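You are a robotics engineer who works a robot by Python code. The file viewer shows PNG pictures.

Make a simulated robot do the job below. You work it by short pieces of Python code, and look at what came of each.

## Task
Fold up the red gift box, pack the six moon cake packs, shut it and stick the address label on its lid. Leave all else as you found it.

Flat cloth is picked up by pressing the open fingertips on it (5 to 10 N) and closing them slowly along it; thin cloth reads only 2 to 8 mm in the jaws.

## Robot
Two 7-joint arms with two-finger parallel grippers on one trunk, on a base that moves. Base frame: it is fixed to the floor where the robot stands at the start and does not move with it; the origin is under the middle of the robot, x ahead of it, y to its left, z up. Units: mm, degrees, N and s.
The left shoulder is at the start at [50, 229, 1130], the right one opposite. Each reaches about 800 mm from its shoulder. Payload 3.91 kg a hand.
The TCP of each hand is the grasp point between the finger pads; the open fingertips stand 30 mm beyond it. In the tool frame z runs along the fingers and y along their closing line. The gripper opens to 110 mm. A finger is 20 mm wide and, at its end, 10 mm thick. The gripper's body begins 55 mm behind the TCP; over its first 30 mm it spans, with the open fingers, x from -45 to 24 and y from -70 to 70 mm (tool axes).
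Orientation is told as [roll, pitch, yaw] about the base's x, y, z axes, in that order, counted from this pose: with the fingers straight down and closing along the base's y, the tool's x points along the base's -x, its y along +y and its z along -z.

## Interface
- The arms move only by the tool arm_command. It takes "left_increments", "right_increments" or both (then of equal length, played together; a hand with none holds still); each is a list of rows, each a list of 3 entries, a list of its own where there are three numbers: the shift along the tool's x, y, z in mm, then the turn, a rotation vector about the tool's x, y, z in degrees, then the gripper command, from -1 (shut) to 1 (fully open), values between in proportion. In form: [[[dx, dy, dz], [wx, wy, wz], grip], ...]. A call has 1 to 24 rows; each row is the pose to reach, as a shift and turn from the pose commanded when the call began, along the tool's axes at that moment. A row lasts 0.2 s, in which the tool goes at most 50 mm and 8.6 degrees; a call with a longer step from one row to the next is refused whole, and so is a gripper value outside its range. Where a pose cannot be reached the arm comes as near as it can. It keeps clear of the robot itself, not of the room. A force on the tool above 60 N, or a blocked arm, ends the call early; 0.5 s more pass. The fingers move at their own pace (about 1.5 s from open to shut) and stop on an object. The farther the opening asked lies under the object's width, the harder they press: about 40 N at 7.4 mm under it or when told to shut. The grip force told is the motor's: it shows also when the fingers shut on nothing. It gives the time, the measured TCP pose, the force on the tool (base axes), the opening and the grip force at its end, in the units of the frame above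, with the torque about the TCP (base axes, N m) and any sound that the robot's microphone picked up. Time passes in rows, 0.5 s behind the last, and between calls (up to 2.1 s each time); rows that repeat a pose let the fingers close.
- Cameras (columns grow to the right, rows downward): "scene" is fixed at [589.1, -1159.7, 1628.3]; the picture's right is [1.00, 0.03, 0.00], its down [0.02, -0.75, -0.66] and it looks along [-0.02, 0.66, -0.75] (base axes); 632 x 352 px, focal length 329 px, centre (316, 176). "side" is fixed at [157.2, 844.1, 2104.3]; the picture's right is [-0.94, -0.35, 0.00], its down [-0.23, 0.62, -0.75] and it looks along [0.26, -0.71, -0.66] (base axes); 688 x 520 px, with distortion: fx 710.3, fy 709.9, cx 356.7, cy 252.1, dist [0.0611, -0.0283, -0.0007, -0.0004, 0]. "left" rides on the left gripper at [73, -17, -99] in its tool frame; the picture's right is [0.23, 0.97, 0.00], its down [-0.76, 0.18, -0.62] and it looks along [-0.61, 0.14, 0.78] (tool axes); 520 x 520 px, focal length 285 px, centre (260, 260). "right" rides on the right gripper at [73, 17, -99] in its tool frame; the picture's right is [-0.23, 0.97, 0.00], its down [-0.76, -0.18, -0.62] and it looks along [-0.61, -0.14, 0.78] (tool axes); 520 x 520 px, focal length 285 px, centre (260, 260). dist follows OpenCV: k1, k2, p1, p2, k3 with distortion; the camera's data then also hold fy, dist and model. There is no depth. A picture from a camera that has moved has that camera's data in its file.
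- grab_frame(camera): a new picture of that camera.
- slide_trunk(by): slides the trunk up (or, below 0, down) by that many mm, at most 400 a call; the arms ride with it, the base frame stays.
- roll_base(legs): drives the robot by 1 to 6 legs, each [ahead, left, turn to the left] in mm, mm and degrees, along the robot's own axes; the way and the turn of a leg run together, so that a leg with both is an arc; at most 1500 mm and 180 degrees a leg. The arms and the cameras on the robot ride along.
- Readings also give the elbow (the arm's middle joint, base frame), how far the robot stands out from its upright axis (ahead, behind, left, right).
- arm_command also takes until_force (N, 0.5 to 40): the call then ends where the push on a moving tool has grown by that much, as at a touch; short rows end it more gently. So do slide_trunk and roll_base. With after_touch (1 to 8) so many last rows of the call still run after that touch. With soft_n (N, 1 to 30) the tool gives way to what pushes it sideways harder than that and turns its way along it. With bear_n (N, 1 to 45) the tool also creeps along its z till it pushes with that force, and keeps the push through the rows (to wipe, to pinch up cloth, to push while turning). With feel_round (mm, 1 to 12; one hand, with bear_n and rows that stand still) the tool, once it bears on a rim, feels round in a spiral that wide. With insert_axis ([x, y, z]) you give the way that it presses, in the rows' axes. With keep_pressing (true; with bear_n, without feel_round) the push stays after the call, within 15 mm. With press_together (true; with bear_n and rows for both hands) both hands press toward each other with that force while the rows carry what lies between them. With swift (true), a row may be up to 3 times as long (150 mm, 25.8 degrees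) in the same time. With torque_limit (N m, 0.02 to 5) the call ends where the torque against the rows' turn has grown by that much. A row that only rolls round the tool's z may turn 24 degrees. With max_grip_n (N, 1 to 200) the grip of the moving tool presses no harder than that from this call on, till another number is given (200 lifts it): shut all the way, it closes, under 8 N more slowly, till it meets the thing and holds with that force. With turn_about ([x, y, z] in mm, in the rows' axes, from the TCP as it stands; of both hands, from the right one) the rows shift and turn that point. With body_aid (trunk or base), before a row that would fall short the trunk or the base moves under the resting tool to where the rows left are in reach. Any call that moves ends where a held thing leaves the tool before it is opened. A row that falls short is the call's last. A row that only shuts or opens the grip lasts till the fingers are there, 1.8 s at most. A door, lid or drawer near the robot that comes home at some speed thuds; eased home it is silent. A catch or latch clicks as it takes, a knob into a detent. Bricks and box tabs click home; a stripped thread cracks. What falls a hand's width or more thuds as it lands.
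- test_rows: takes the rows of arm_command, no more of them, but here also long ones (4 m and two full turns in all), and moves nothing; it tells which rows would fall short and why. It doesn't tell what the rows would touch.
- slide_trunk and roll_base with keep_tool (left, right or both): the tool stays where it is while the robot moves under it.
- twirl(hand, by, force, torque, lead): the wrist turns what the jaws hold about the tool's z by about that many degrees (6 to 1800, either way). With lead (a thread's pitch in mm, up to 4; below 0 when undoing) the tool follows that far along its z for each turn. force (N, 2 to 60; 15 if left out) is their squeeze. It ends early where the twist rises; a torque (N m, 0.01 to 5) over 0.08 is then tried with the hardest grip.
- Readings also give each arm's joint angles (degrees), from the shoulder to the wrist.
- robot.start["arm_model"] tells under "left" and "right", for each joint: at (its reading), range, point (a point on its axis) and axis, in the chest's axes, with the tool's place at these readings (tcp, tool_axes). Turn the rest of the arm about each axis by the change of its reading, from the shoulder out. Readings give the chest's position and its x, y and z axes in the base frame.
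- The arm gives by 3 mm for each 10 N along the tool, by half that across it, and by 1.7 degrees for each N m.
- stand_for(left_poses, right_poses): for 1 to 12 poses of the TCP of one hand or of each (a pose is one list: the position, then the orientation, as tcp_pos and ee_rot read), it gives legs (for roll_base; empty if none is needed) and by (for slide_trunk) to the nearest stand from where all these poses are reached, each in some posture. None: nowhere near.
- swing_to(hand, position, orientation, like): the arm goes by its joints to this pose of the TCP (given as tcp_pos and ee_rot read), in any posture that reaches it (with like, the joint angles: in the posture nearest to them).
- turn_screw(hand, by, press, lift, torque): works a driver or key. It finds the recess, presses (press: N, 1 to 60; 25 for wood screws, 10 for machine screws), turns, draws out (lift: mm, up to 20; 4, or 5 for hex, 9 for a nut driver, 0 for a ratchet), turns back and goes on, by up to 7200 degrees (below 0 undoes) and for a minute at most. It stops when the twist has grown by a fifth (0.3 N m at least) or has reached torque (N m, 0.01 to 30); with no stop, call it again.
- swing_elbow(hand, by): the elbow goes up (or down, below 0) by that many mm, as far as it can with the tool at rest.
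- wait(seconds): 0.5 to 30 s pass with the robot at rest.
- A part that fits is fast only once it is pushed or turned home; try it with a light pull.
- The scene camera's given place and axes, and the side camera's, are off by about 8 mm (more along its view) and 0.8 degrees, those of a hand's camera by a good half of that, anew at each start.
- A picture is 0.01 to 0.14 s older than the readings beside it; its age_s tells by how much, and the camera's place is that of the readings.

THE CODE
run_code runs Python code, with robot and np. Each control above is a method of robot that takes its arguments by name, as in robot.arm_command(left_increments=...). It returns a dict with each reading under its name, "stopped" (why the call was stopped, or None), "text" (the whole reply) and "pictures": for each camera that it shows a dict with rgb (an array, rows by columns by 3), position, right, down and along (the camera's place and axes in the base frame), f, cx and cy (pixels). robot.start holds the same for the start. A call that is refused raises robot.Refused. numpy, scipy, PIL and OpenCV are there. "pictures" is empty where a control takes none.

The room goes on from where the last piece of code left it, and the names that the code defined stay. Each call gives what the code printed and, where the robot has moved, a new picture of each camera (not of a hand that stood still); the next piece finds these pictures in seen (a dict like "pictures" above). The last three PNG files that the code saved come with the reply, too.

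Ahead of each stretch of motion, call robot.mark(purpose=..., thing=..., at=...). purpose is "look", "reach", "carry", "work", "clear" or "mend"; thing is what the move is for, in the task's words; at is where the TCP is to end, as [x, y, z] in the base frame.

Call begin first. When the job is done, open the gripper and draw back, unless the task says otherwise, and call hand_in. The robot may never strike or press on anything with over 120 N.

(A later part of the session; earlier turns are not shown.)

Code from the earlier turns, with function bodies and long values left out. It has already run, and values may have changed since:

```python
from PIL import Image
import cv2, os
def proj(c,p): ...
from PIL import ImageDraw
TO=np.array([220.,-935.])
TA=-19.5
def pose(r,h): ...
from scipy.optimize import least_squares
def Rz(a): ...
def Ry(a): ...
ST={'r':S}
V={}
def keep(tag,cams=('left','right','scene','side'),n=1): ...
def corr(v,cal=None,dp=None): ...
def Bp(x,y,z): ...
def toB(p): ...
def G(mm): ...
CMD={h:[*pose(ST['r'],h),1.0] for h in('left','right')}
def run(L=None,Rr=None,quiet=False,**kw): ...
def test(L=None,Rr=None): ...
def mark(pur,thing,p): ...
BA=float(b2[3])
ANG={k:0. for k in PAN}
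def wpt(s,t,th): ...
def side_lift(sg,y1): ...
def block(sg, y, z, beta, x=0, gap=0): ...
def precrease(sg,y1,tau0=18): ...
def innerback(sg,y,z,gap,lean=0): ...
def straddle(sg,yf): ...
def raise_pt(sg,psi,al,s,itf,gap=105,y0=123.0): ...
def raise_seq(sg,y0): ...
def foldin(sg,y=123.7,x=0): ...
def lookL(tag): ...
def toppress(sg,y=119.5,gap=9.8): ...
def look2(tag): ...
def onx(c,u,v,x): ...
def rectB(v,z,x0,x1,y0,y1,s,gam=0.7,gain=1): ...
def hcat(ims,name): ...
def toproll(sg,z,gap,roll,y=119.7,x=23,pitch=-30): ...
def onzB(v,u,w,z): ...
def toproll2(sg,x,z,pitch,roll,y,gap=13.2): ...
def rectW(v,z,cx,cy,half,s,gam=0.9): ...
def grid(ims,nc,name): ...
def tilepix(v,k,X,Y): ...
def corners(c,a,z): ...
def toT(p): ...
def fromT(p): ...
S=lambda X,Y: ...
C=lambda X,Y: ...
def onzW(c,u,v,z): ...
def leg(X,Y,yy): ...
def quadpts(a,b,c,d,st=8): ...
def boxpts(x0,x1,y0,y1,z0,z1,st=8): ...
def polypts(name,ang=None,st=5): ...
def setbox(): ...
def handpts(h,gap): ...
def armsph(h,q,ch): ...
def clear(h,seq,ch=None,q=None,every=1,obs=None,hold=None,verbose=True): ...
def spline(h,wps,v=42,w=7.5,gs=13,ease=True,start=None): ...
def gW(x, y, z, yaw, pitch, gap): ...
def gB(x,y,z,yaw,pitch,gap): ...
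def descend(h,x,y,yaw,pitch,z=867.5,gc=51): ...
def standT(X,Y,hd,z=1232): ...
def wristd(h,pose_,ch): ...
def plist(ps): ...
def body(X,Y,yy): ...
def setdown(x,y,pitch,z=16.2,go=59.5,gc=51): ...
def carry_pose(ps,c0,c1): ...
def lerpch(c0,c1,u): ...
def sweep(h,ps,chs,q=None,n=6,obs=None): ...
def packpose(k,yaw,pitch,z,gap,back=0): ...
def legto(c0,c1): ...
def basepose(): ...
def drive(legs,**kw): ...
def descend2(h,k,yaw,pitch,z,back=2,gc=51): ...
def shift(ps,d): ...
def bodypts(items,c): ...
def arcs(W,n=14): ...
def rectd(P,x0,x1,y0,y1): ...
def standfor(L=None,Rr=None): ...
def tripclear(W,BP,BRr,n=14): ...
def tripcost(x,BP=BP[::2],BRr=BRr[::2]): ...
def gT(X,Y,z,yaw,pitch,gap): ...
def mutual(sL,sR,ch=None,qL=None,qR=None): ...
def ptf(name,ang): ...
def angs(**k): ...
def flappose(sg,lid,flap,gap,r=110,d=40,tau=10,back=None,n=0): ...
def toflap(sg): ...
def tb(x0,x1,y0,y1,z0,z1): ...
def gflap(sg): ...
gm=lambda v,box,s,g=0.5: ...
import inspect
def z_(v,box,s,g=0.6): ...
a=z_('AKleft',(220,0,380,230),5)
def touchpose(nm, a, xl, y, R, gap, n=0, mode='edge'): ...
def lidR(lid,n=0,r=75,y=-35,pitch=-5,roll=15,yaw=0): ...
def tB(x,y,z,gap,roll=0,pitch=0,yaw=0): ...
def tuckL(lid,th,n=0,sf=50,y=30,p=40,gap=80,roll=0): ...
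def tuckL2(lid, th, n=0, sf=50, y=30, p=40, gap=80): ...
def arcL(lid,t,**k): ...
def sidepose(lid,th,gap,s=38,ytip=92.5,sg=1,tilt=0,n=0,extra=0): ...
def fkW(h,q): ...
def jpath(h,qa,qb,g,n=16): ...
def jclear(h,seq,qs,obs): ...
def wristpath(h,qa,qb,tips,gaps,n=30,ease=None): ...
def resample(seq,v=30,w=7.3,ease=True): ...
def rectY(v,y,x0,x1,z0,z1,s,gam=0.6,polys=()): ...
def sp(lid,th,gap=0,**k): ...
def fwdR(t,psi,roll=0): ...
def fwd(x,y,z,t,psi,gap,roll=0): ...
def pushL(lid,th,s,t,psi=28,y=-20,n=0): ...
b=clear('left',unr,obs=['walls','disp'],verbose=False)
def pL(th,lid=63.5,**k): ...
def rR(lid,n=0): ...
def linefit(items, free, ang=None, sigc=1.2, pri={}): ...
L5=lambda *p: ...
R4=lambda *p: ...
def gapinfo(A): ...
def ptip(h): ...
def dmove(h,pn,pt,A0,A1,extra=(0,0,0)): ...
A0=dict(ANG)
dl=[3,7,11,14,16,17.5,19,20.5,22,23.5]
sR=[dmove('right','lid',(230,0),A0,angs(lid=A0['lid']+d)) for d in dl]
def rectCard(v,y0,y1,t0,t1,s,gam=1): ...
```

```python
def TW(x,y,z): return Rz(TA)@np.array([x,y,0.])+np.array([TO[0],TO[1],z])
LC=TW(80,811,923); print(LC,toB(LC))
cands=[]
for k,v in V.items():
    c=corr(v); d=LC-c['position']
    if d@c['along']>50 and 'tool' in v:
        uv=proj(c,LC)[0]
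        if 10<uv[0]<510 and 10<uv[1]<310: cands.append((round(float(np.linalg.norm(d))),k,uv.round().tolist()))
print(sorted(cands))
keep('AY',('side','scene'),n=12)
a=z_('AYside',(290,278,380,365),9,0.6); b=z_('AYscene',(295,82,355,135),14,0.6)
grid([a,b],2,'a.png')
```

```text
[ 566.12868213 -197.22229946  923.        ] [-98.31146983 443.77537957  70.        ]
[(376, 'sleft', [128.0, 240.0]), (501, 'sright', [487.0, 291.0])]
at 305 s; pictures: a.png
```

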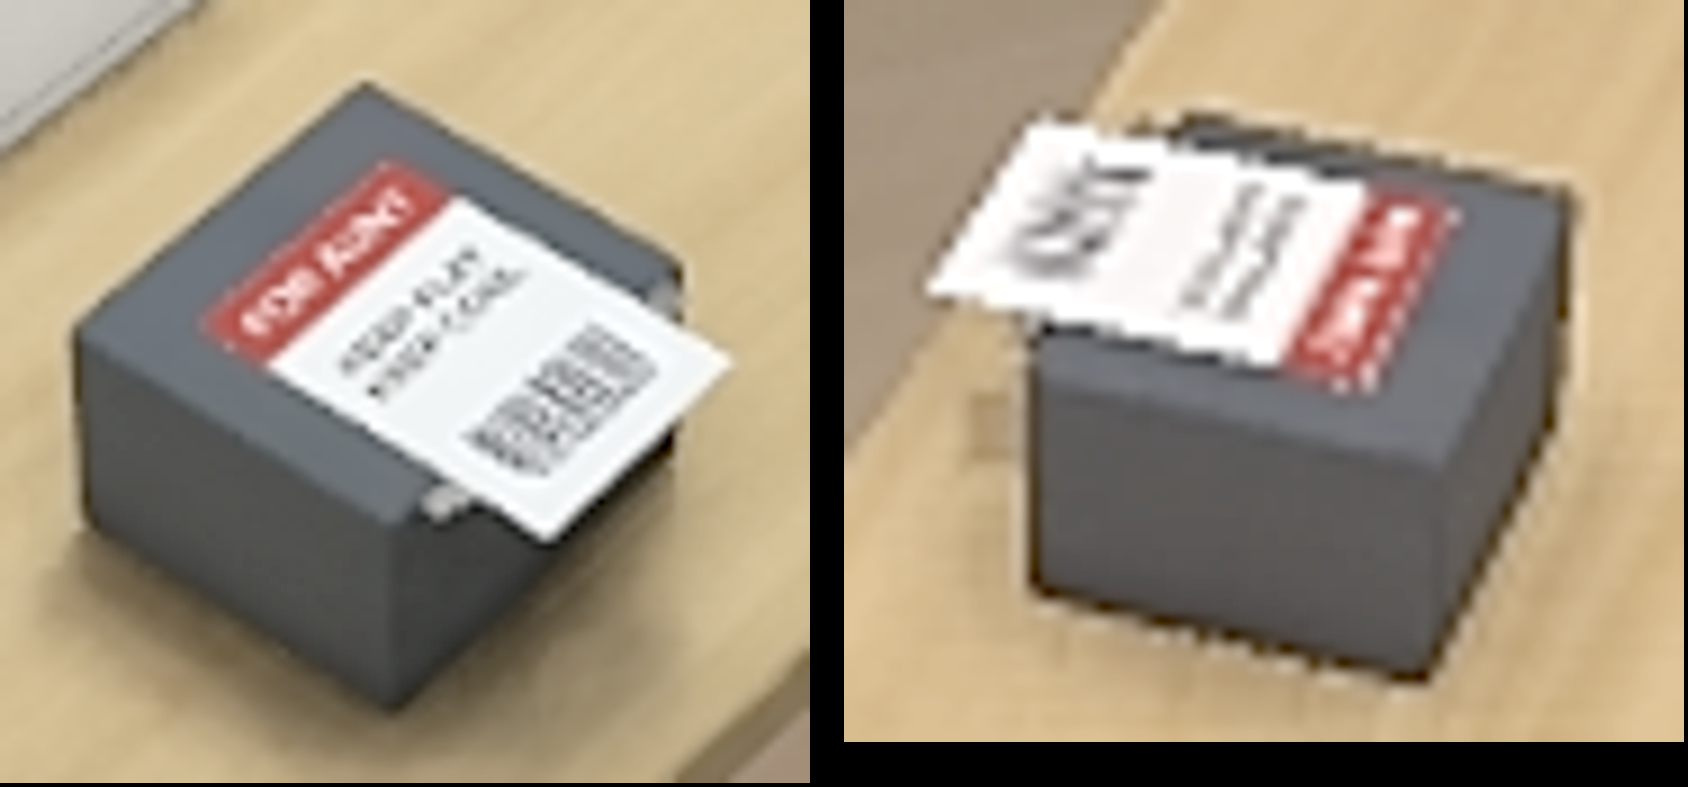

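```python
ANG.update(lid=92.5,tuck=88); setbox()
LN=toB(TW(23.5,810.5,923)); print(LN)
PL=28
def labpose(p,tilt,gap,yaw=0,psi=PL):
    # p: fingertip centre (B); tilt: label's far end down; yaw of the label in B
    R=Rz(BA)@Rz(yaw)@Ry(tilt)@Rz(-BA)@fwdR(0,psi); return (Bp(*p)-R[:,2]*30,R,G(gap) if gap else -1.)
LY=2.4
pin=labpose(LN+[15,0,0],0,30,LY)
pre=labpose(LN+[-30,22,16],3,36,LY)
wL=[fwd(-135,90,118,11,34,8),fwd(-180,300,118,8,30,28),labpose(LN+[-40,-20,30],5,36,LY),pre]
sL=spline('left',wL,v=46,w=6); print(len(sL))
b=clear('left',sL+[pin],obs=['lid','walls','disp'])
RW=tB(48,-19.7,135,36,roll=0,pitch=0)
sR=spline('right',[shift(tuple(CMD['right']),(0,0,14)),RW],v=12,w=4); print(len(sR))
clear('right',sR+[tB(48,-19.7,75,36)],obs=['walls']); mutual(sL,sR)
t=test(sL+[pin],sR)
```

```text
[-154.79219505  442.21727886   70.        ]
12
0 [-110.   22.  106.] 2 [  54.   45. -110.  130.  -45.  -60.   10.] 0.0 {}
1 [-125.   62.  116.] 5 [  54.   54. -112.  135.  -50.  -58.   12.] 0.0 {}
2 [-140.  103.  118.] 9 [  53.   63. -114.  138.  -59.  -55.   18.] 0.0 {}
3 [-152.  145.  118.] 13 [  52.   73. -116.  138.  -69.  -51.   26.] 0.0 {}
4 [-161.  188.  118.] 18 [  51.   82. -118.  137.  -81.  -47.   38.] 0.0 {}
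5 [-169.  231.  118.] 22 [  51.   90. -118.  134.  -93.  -46.   51.] 0.0 {}
6 [-176.  274.  118.] 26 [  50.   96. -117.  130. -104.  -47.   64.] 0.0 {}
7 [-183.  317.  117.] 29 [  48.  101. -116.  125. -113.  -50.   75.] 0.0 {}
8 [-190.  360.  112.] 33 [  47.  102. -117.  119. -117.  -56.   84.] 0.0 {}
9 [-194.  403.  104.] 36 [  46.  101. -118.  111. -119.  -63.   90.] 0.0 {}
10 [-191.  445.   93.] 36 [  46.   98. -119.  101. -120.  -70.   96.] 0.0 {}
11 [-185.  464.   86.] 36 [  46.   96. -120.   95. -120.  -73.   99.] 0.0 {'table': 22}
12 [-140.  442.   70.] 30 [  47.   88. -118.   92. -115.  -72.   95.] 0.0 {'disp': 11, 'table': 2, 'table_arm': 14}
left min {'lid': (39, 0), 'walls': (35, 0), 'disp': (11, 12), 'table': (2, 12), 'table_arm': (14, 12)} ikerr 0
9
0 [ 10. -33.  75.] 0 [  85.   23. -100.   85.   88.  -65.   62.] 0.0 {}
1 [ 10. -33.  86.] 0 [  86.   23. -100.   86.   88.  -66.   62.] 0.0 {}
2 [ 12. -32.  96.] 2 [ 87.  22. -99.  85.  89. -68.  62.] 0.0 {}
3 [ 16. -30. 106.] 6 [ 88.  21. -98.  83.  90. -70.  62.] 0.0 {}
4 [ 22. -29. 114.] 11 [ 89.  19. -98.  80.  91. -73.  61.] 0.0 {}
5 [ 29. -26. 121.] 18 [ 90.  16. -98.  76.  93. -76.  59.] 0.0 {}
6 [ 36. -24. 127.] 25 [ 91.  13. -98.  72.  94. -79.  58.] 0.0 {}
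7 [ 44. -21. 133.] 32 [ 91.  10. -98.  66.  95. -82.  56.] 0.0 {}
8 [ 48. -20. 135.] 36 [ 91.   8. -98.  63.  95. -83.  55.] 0.0 {}
9 [ 48. -20.  75.] 36 [  86.    7. -101.   60.   92.  -78.   54.] 0.0 {'walls': 23}
right min {'walls': (23, 9)} ikerr 0
mutual [85, 111, 149, 188, 227, 266, 304, 334, 334, 334, 334, 334]
every row is in reach
at 305 s; pictures: scene, side
```

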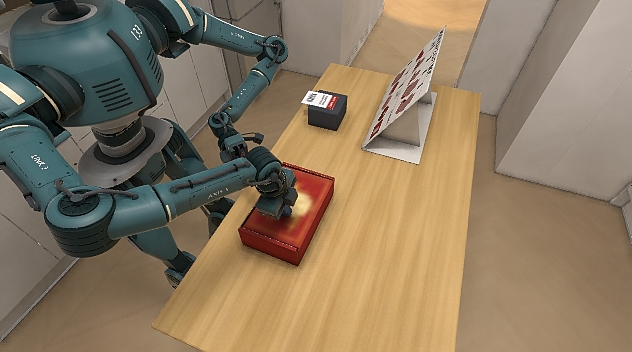

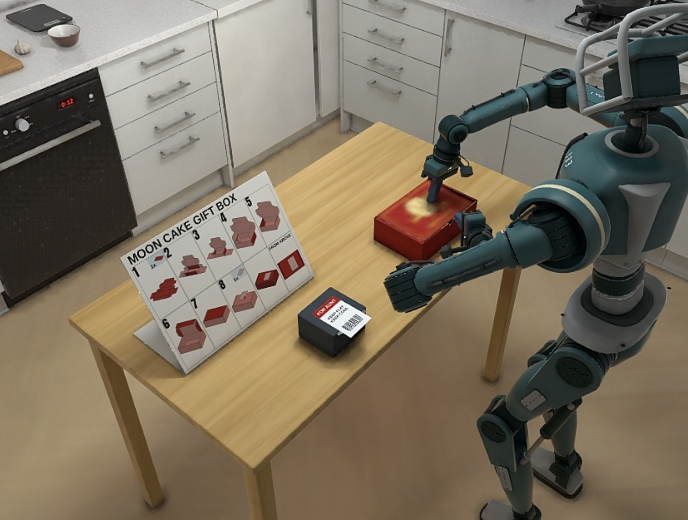

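```python
mark('clear','lid of the gift box',sR[2][0])
r=run(None,sR[:3])
keep('AZ',n=6)
z_('AZleft',(0,0,520,330),2,0.6).save('a.png'); z_('AZright',(0,0,520,330),2,0.6).save('b.png'); z_('AZscene',(215,160,355,280),7,0.7).save('c.png')
```

```text
t 305.9 stopped: None
  L tcpB [-123.9   17.   106.4] tipB [-100.2   -0.2   99.9] rpyB [  77.4   -0.1 -126. ] F [ 0.5  0.5 -0.7] T [0.02 0.02 0.02] gap 0.1 29.3 err [-0.3  1.   0. ] q [55, 40, -109, 127, -41, -60, 8]
  R tcpB [  9.2 -38.  125.2] tipB [ 11.5 -32.3  95.8] rpyB [11.  -4.5  0.2] F [-0.1 -0.3  0.2] T [-0.02  0.02 -0.01] gap 0.1 31.3 err [-0.2 -0.2 -0.3] q [88, 22, -100, 85, 91, -67, 62]
  >> right joints allow a turn about the tool's z of: [110.0, -230.0]
at 306 s; pictures: scene, right, side, a.png, b.png, c.png
```

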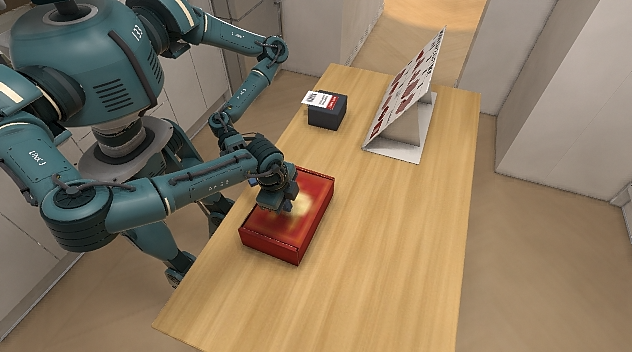

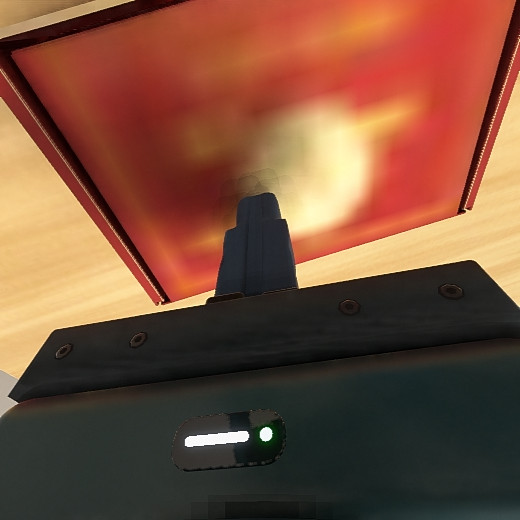

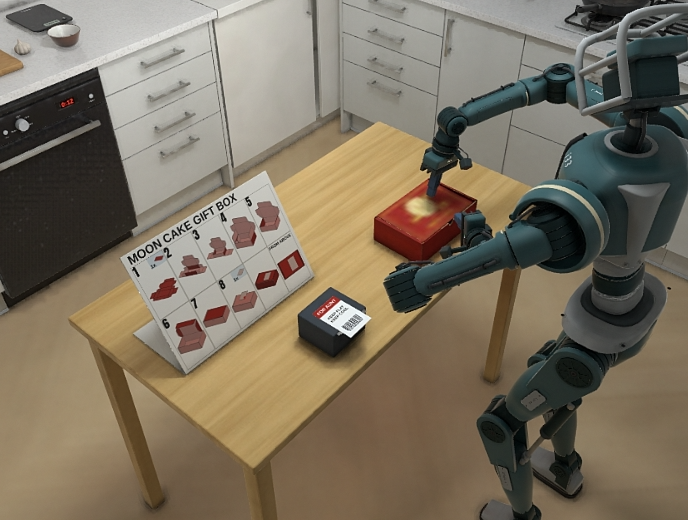

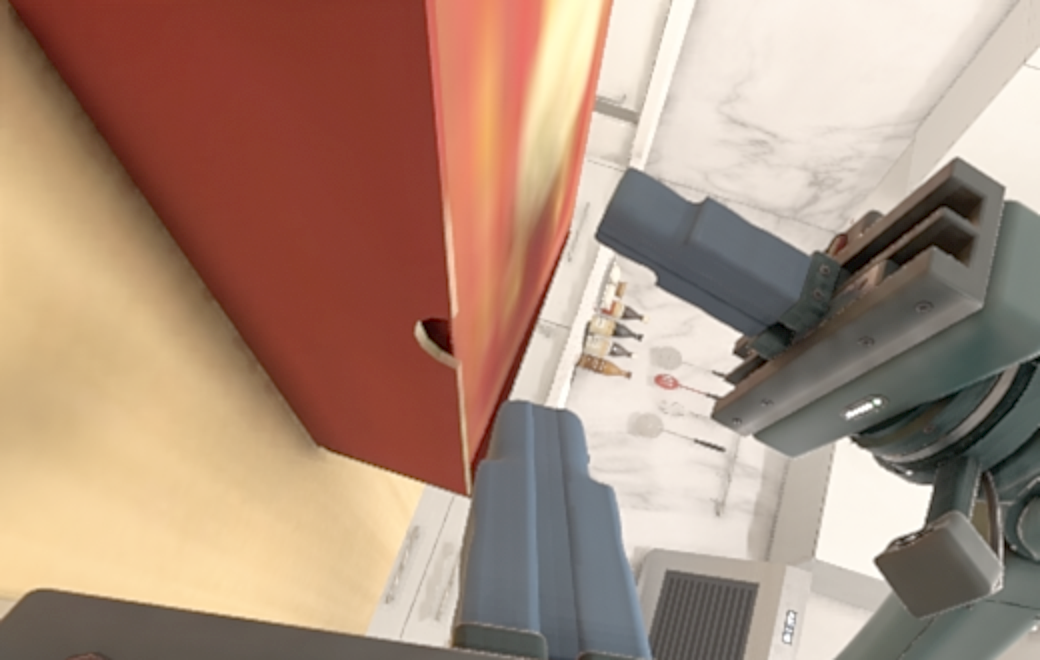

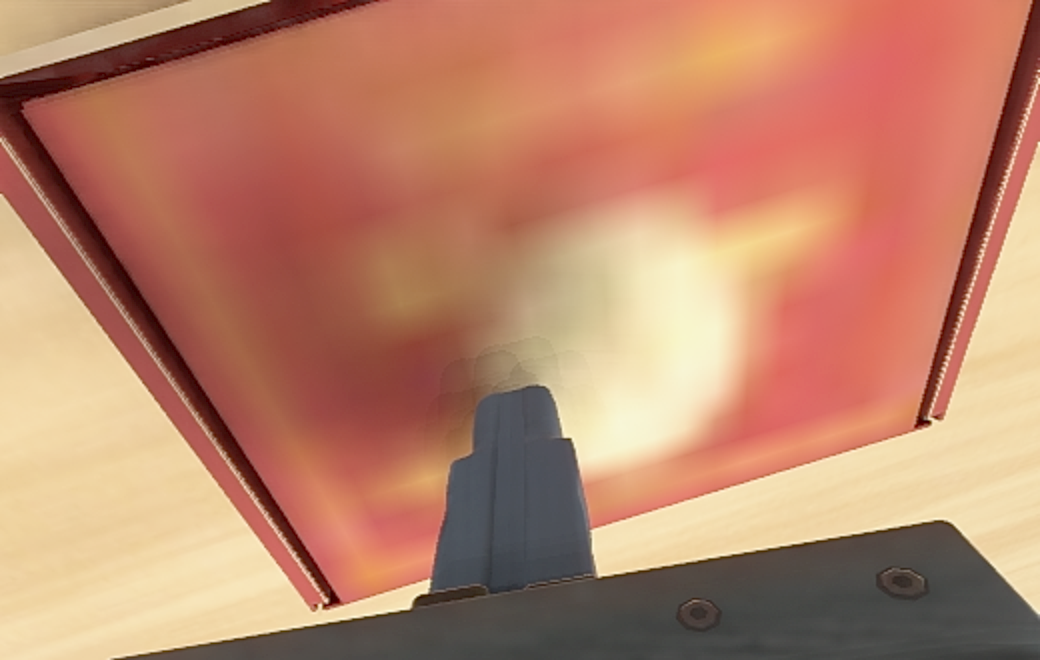

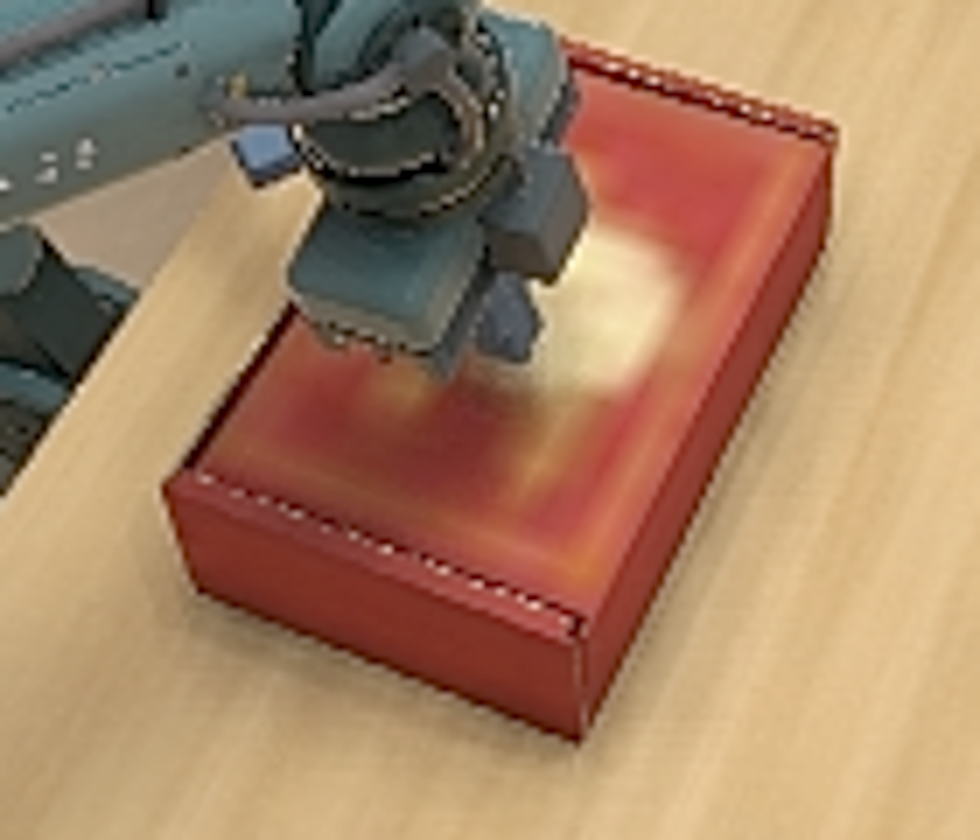

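```python
sR2=spline('right',[RW],v=12,w=4)
mark('reach','address label',pre[0])
r=run(sL,sR2)
keep('BA',n=8)
z_('BAleft',(0,0,520,330),3,0.8).save('a.png'); z_('BAright',(0,0,520,330),2,0.6).save('b.png')
```

```text
t 308.9 stopped: None
  L tcpB [-210.8  478.4   89.5] tipB [-183.8  465.3   87.8] rpyB [  86.7   -1.3 -115.8] F [-0.7  0.1  0. ] T [ 0.   -0.03  0.01] gap 35.3 0.0 err [1.  1.2 2.1] q [43, 97, -116, 95, -120, -72, 100]
  R tcpB [ 48.6 -21.1 163. ] tipB [ 48.7 -21.2 133. ] rpyB [-0.1 -0.1  0.3] F [-0.3 -0.   0.4] T [-0.02 -0.01  0.03] gap 36.3 0.0 err [ 0.6 -1.4 -2. ] q [92, 8, -100, 63, 96, -83, 54]
  >> left joints allow a turn about the tool's z of: [270.0, -70.0] | right joints allow a turn about the tool's z of: [120.0, -220.0]
at 309 s; pictures: scene, right, left, side, a.png, b.png
```

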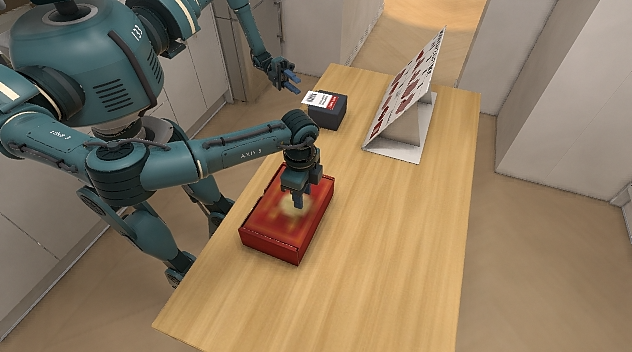

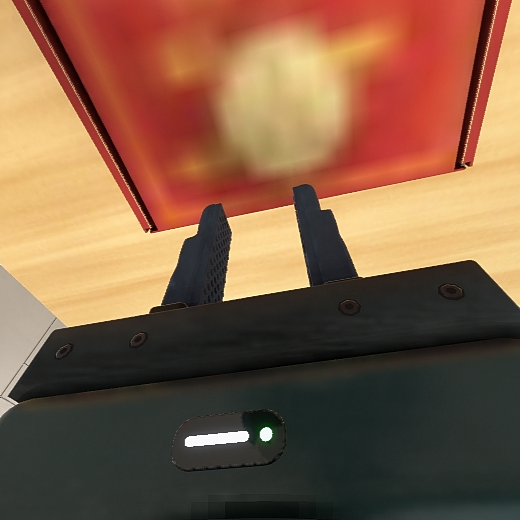

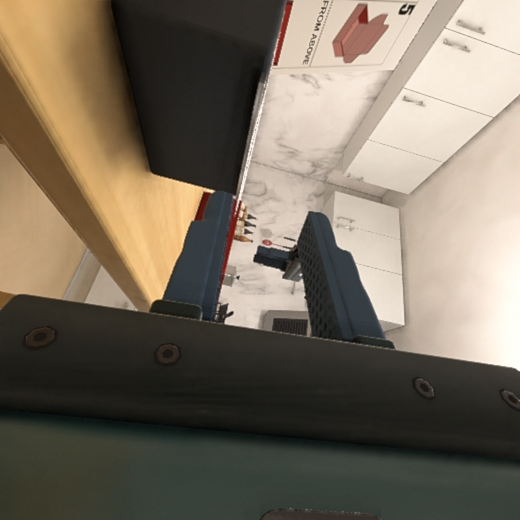

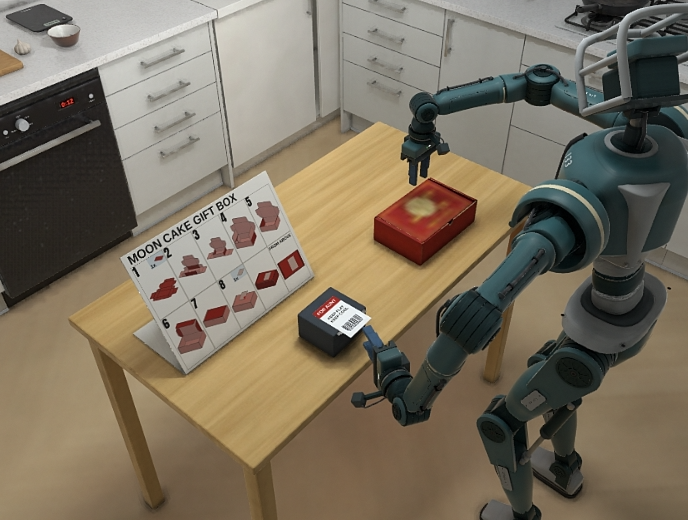

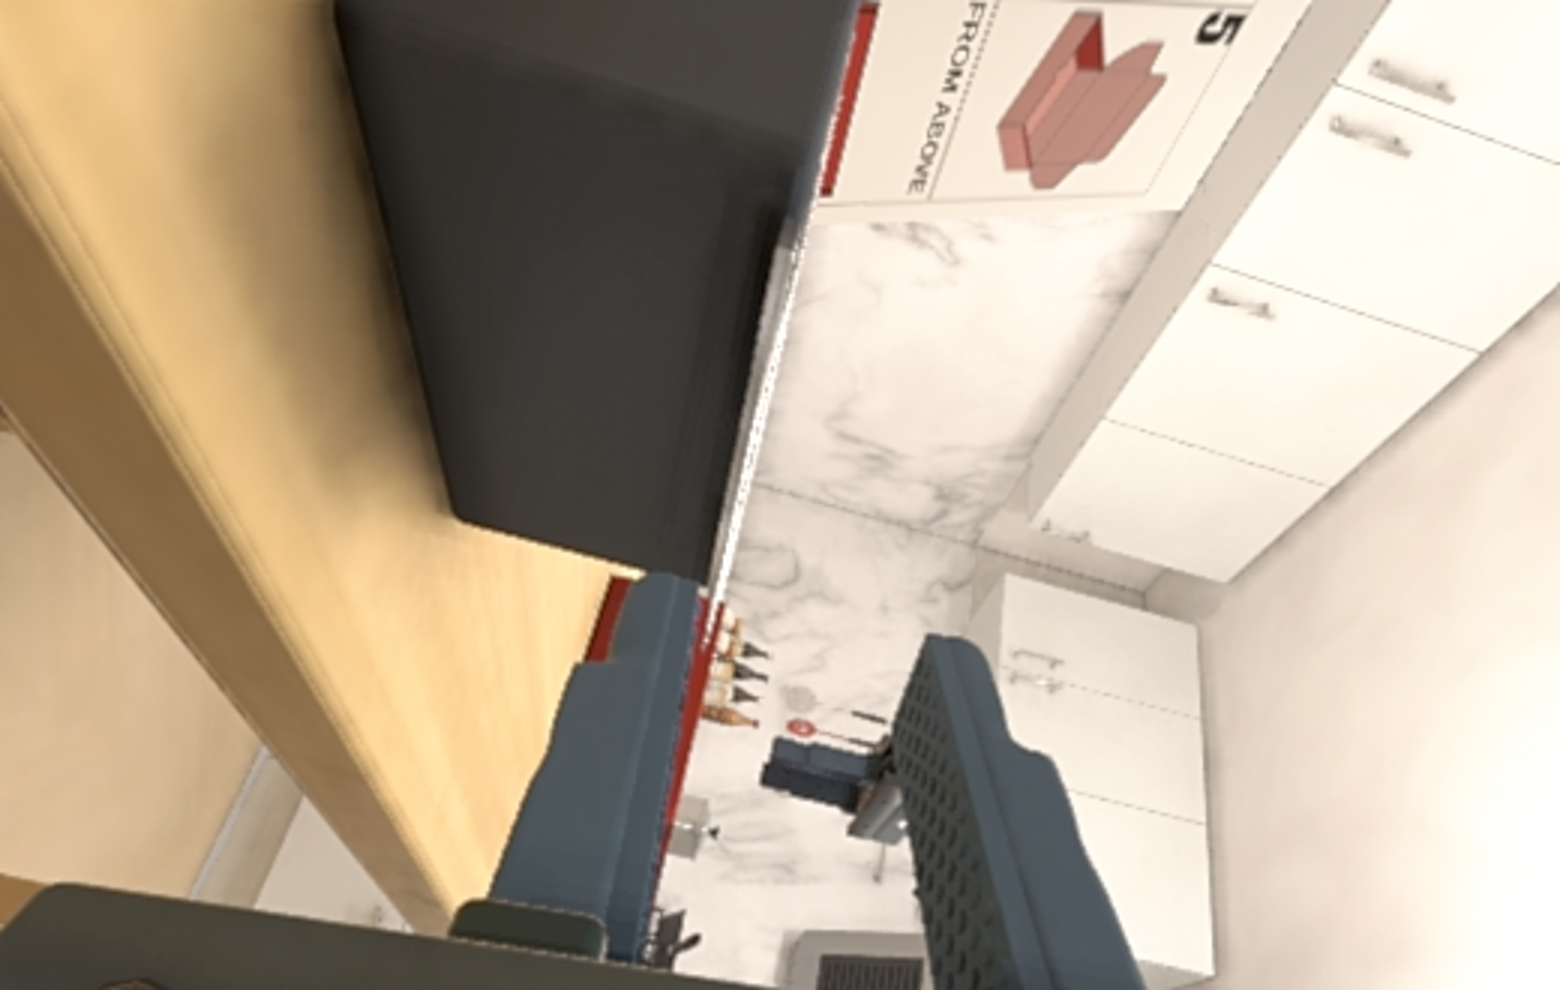

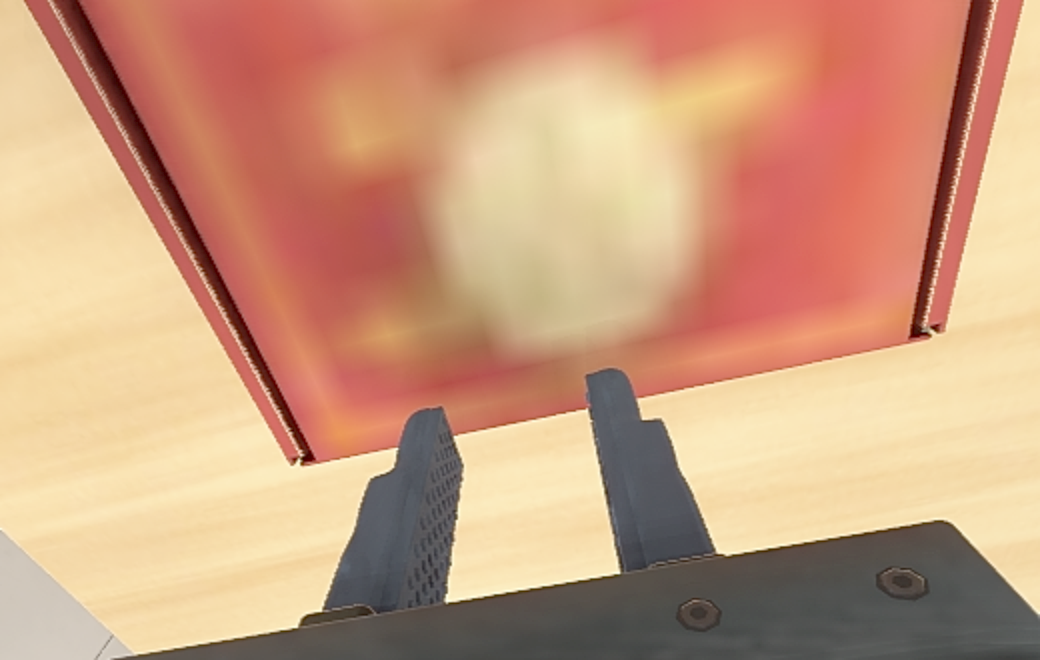

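```python
c=corr(V['BAleft']); print('cam',toB(c['position']).round(1))
for nm,u,v in(('dispFL',335,8),('dispFR',455,517)): print(nm,np.round(onzB('BAleft',u/3,v/3,-2),1))
for nm,p in(('FL',(54,873,851)),('FR',(54,750,851)),('nearL',(23,849,923)),('nearR',(24,772,923)),('farL',(137,852,923)),('farR',(141,775,923))): print(nm,toB(TW(*p)).round(1),(proj(c,TW(*p))[0]*3).round(0))
def rayB(v,u,w):
    c=corr(V[v]); d=c['along']+c['right']*(u-c['cx'])/c['f']+c['down']*(w-c['cy'])/c['f']; return toB(c['position']),Rz(-BA)@d/np.linalg.norm(d)
im=z_('BAleft',(215,40,295,235),7,1.0); d=ImageDraw.Draw(im)
lab=[TW(23,849,923),TW(24,772,923),TW(141,775,923),TW(137,852,923)]
for P in lab:
    uv=(proj(c,P)[0]-[215,40])*7; d.ellipse([uv[0]-3,uv[1]-3,uv[0]+3,uv[1]+3],outline=(0,255,255))
im.save('a.png')
keep('BA',('side','scene'),n=12)
def rectT(v,z,x0,x1,y0,y1,s):
    im=rectB(v,z,x0,x1,y0,y1,s,gam=0.8); d=ImageDraw.Draw(im); P=[toB(p) for p in lab]; d.line([((y1-p[1])*s,(x1-p[0])*s) for p in P+P[:1]],fill=(0,255,255)); return im
grid([rectT(v,70,-190,-10,370,520,4.5) for v in('BAside','BAscene')],2,'b.png')
```

```text
cam [-265.   582.5   74.7]
dispFL [-118.6  504.    -2. ]
dispFR [-112.3  387.3   -2. ]
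FL [-125.5  505.3   -2. ] [314.  20.]
FR [-123.2  382.3   -2. ] [444. 559.]
nearL [-156.   480.7   70. ] [735. 442.]
nearR [-153.6  403.7   70. ] [687. 676.]
farL [-42.1 485.8  70. ] [837.  54.]
farR [-36.6 408.9  70. ] [772. 345.]
at 309 s; pictures: a.png, b.png
```

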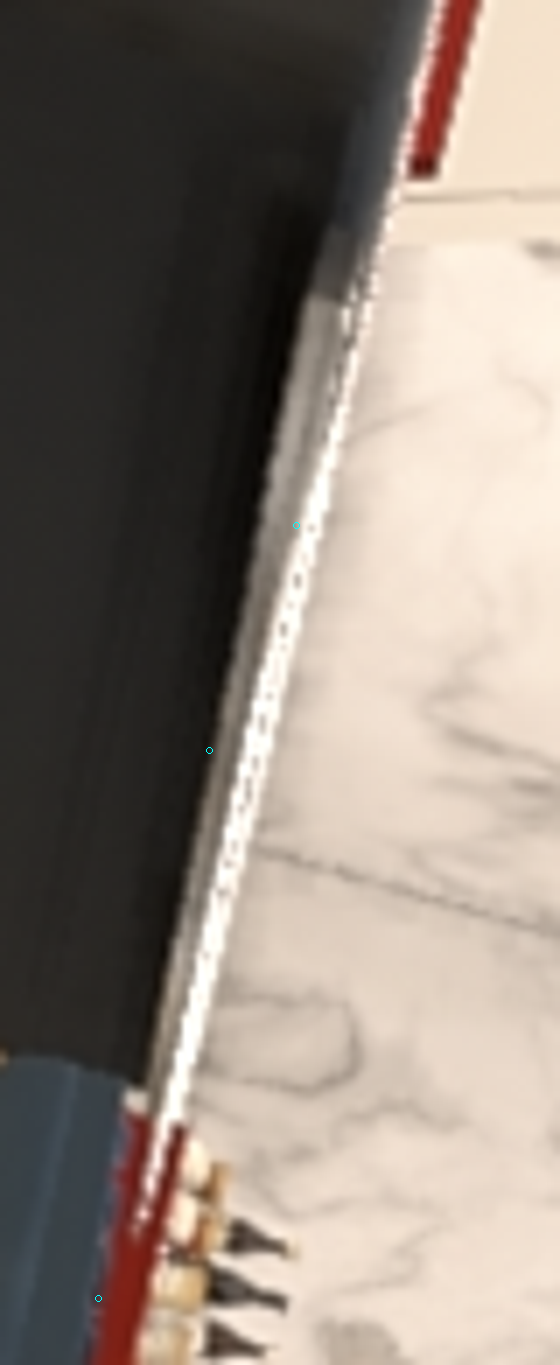

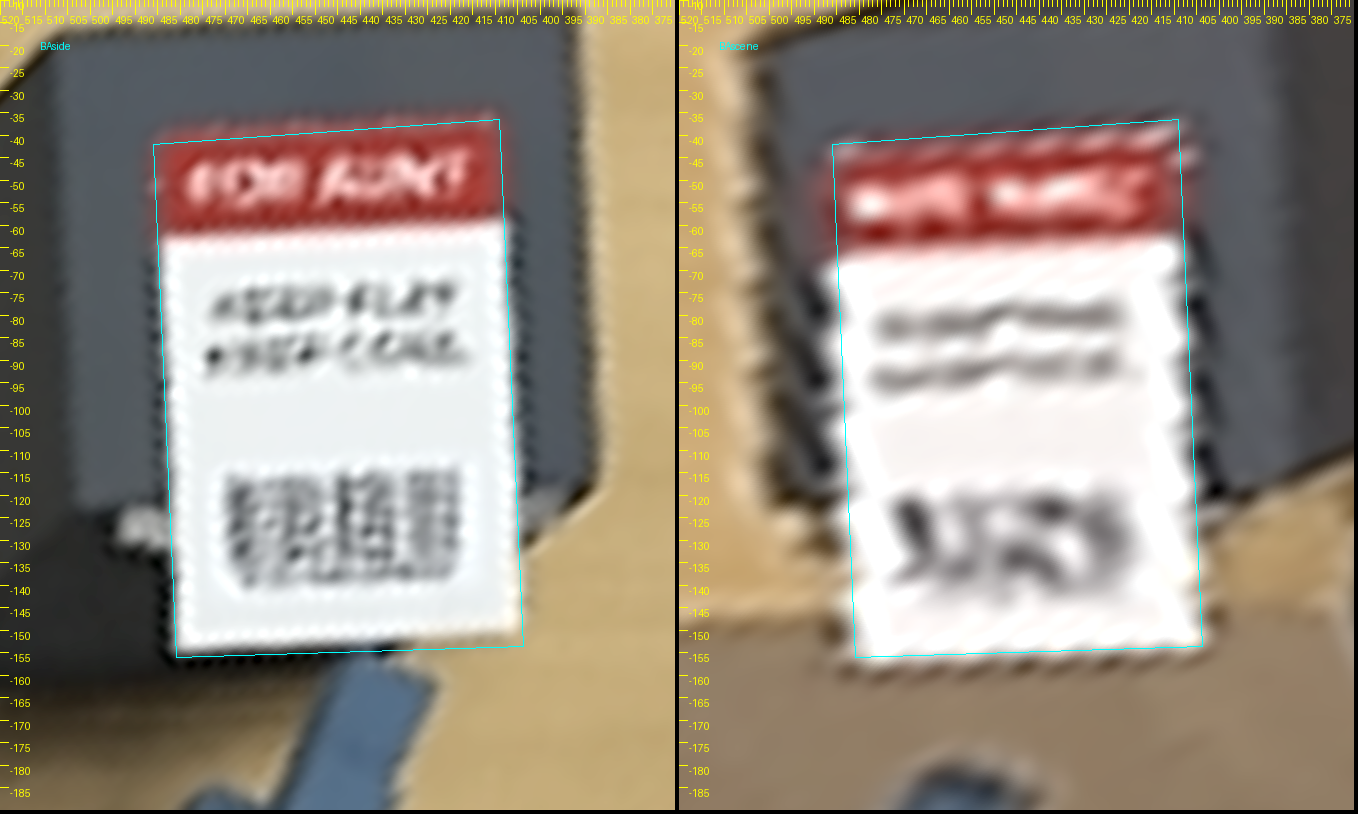

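```python
p,R=pose(ST['r'],'left'); g=35.3/2
def fpts(sy): return [p+R@[sx*10,sy*yy,zz] for sx,yy,zz in((1,g,30),(-1,g,30),(-1,g+8,29),(1,g+8,29),(1,g,30),(1,g,-48),(1,g+15,-48),(1,g+15,8),(-1,g+15,8),(-1,g+15,-48))]
ims=[]
for v,box,s in(('BAside',(305,292,400,372),10),('BAscene',(272,60,347,120),13)):
    im=z_(v,box,s,0.7); d=ImageDraw.Draw(im); c=corr(V[v])
    for sy in(1,-1):
        uv=(proj(c,np.array(fpts(sy)))-box[:2])*s; d.line([tuple(x) for x in uv],fill=(255,255,0))
    ims.append(im)
grid(ims,2,'a.png')
```

```text
at 309 s; pictures: a.png
```

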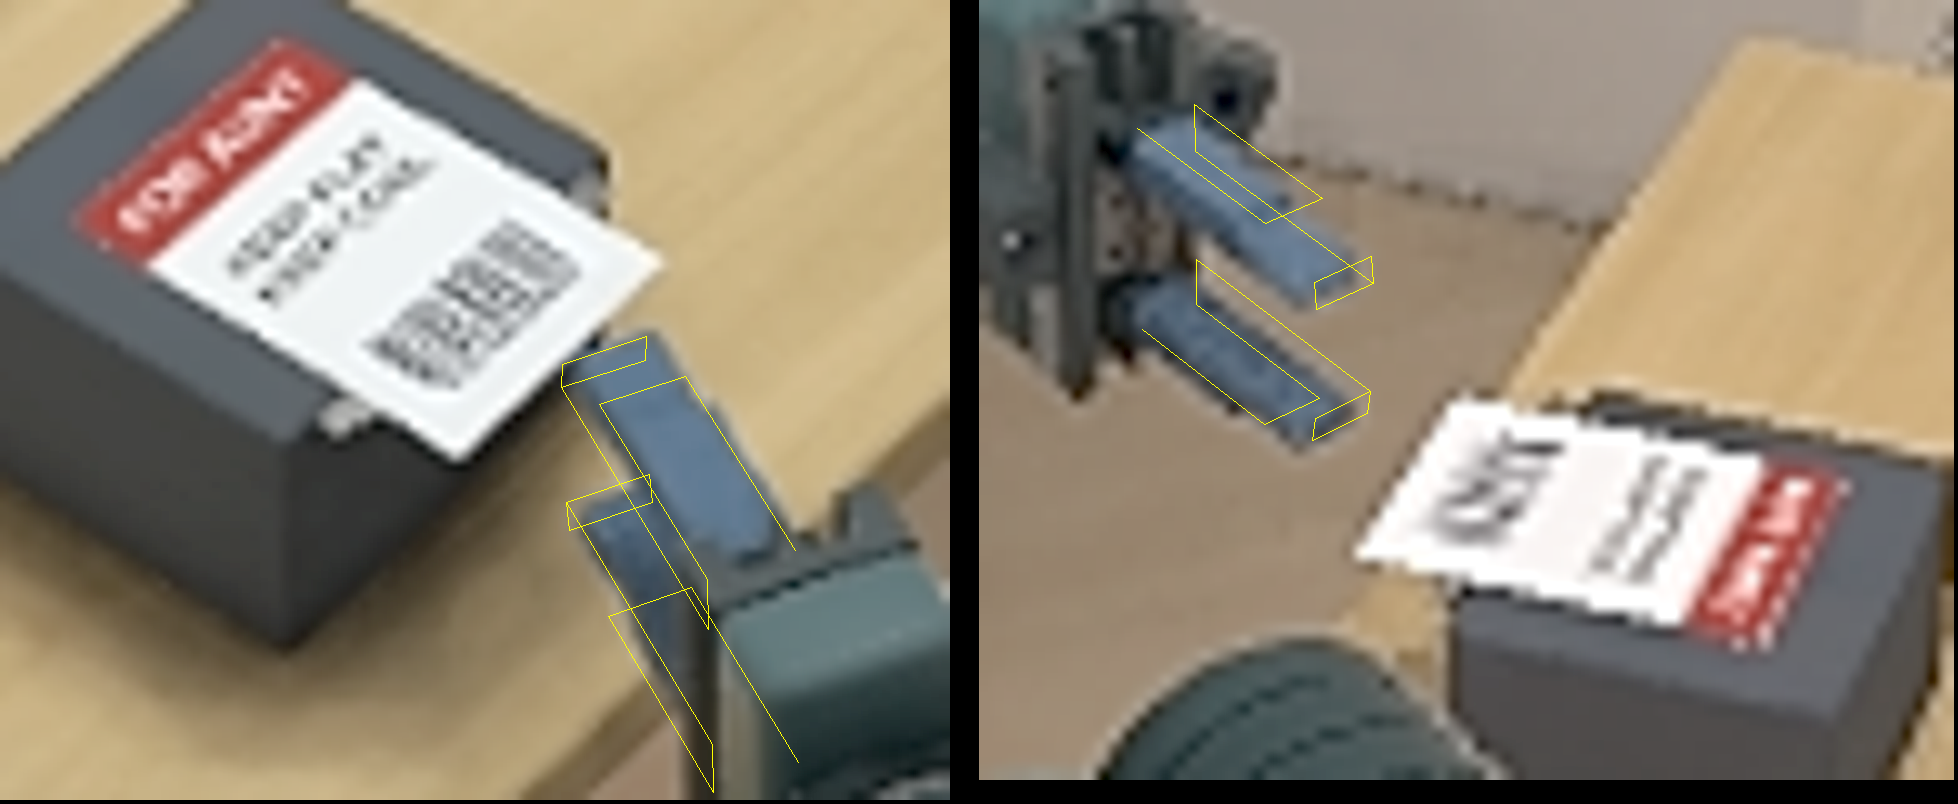

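```python
S_=lambda x,y:(305+x/10-0.9,292+y/10+0.6); C_2=lambda x,y:(272+(x-979)/13+0.9,60+y/13-0.7)
def triB(obs):
    f=lambda P:np.concatenate([(proj(corr(V[v]),Bp(*P))[0]-uv)*w for v,uv,w in obs])
    s=least_squares(f,[-100,440,72]); return s.x.round(1),np.abs(s.fun).max().round(1)
LP={}
for nm,a,b,e in(('nearL',(457,464),(1452,398),None),('nearR',(665,263),(1354,554),(235,216.4)),('farL',(70,222),(1850,478),None),('farR',(283,35),(1768,650),None)):
    o=[('BAside',S_(*a),1),('BAscene',C_2(*b),1)]
    print(nm,triB(o),triB(o+[('BAleft',e,.5)]) if e else '', np.round(onzB('BAside',*S_(*a),73.5),1))
print('bar',np.round(onzB('BAside',*S_(338,432),70),1),np.round(onzB('BAside',*S_(608,205),70),1))
```

```text
nearL (array([-155.8,  485.1,   70.8]), np.float64(0.3))  [-157.   487.1   73.5]
nearR (array([-151.2,  408.7,   71.2]), np.float64(0.3)) (array([-150. ,  410. ,   72.3]), np.float64(0.8)) [-152.1  410.5   73.5]
farL (array([-41.2, 489.7,  72.1]), np.float64(0.1))  [-42.3 490.6  73.5]
farR (array([-35.7, 412.1,  70.7]), np.float64(0.1))  [-37.8 414.   73.5]
bar [-128.9  495.1   70. ] [-128.5  402.7   70. ]
at 309 s; pictures: none, as the robot has not moved
```

```python
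LY=2.8; LN=np.array([-153.3,447.5,72.5]); eL=Rz(LY)@np.array([1.,0,0])
PD=13.5
pin=labpose(LN+eL*PD,0,22,LY)
s=spline('left',[labpose(LN+eL*(-13)+[0,10,3],0.5,32,LY),pin],v=14,w=3)
s+=[(pin[0],pin[1],-1.)]
clear('left',s[:-1],obs=['disp'])
mark('reach','address label (pinch its overhang)',pin[0])
r=run(s)
keep('BB',n=6)
z_('BBleft',(100,0,420,330),3,0.9).save('a.png'); z_('BBside',(295,282,400,372),9,0.7).save('b.png')
```

```text
0 [-179.  462.   82.] 35 [  43.   94. -117.   94. -118.  -74.   98.] 0.0 {'disp': 21, 'table': 17}
1 [-169.  458.   76.] 33 [  43.   91. -117.   93. -117.  -74.   96.] 0.0 {'disp': 14, 'table': 9, 'table_arm': 18}
2 [-158.  454.   74.] 29 [  44.   90. -116.   92. -116.  -73.   96.] 0.0 {'disp': 11, 'table': 6, 'table_arm': 18}
3 [-146.  450.   73.] 25 [  44.   89. -116.   92. -115.  -72.   96.] 0.0 {'disp': 10, 'table': 5, 'table_arm': 14}
4 [-140.  448.   72.] 22 [  45.   89. -115.   92. -115.  -71.   96.] 0.0 {'disp': 9, 'table': 4, 'table_arm': 18}
left min {'disp': (9, 4), 'table': (4, 4), 'table_arm': (14, 3)} ikerr 0
t 311.0 stopped: None
  L tcpB [-167.3  460.5   75.4] tipB [-140.2  447.7   75.1] rpyB [  89.5   -0.1 -115.2] F [-0.7 -0.2 -0.5] T [-0.04 -0.01 -0.07] gap 0.1 40.2 err [-0.4 -0.4  2.9] q [44, 89, -115, 92, -115, -70, 96]
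  R tcpB [ 48.5 -21.2 162.9] tipB [ 48.6 -21.2 132.9] rpyB [-0.1 -0.1  0.3] F [0.2 0.2 0.1] T [ 0.03 -0.02 -0.01] gap 36.3 0.0 err [ 0.5 -1.5 -2.1] q [92, 8, -100, 63, 96, -83, 54]
  >> left joints allow a turn about the tool's z of: [260.0, -70.0]
at 311 s; pictures: scene, left, side, a.png, b.png
```

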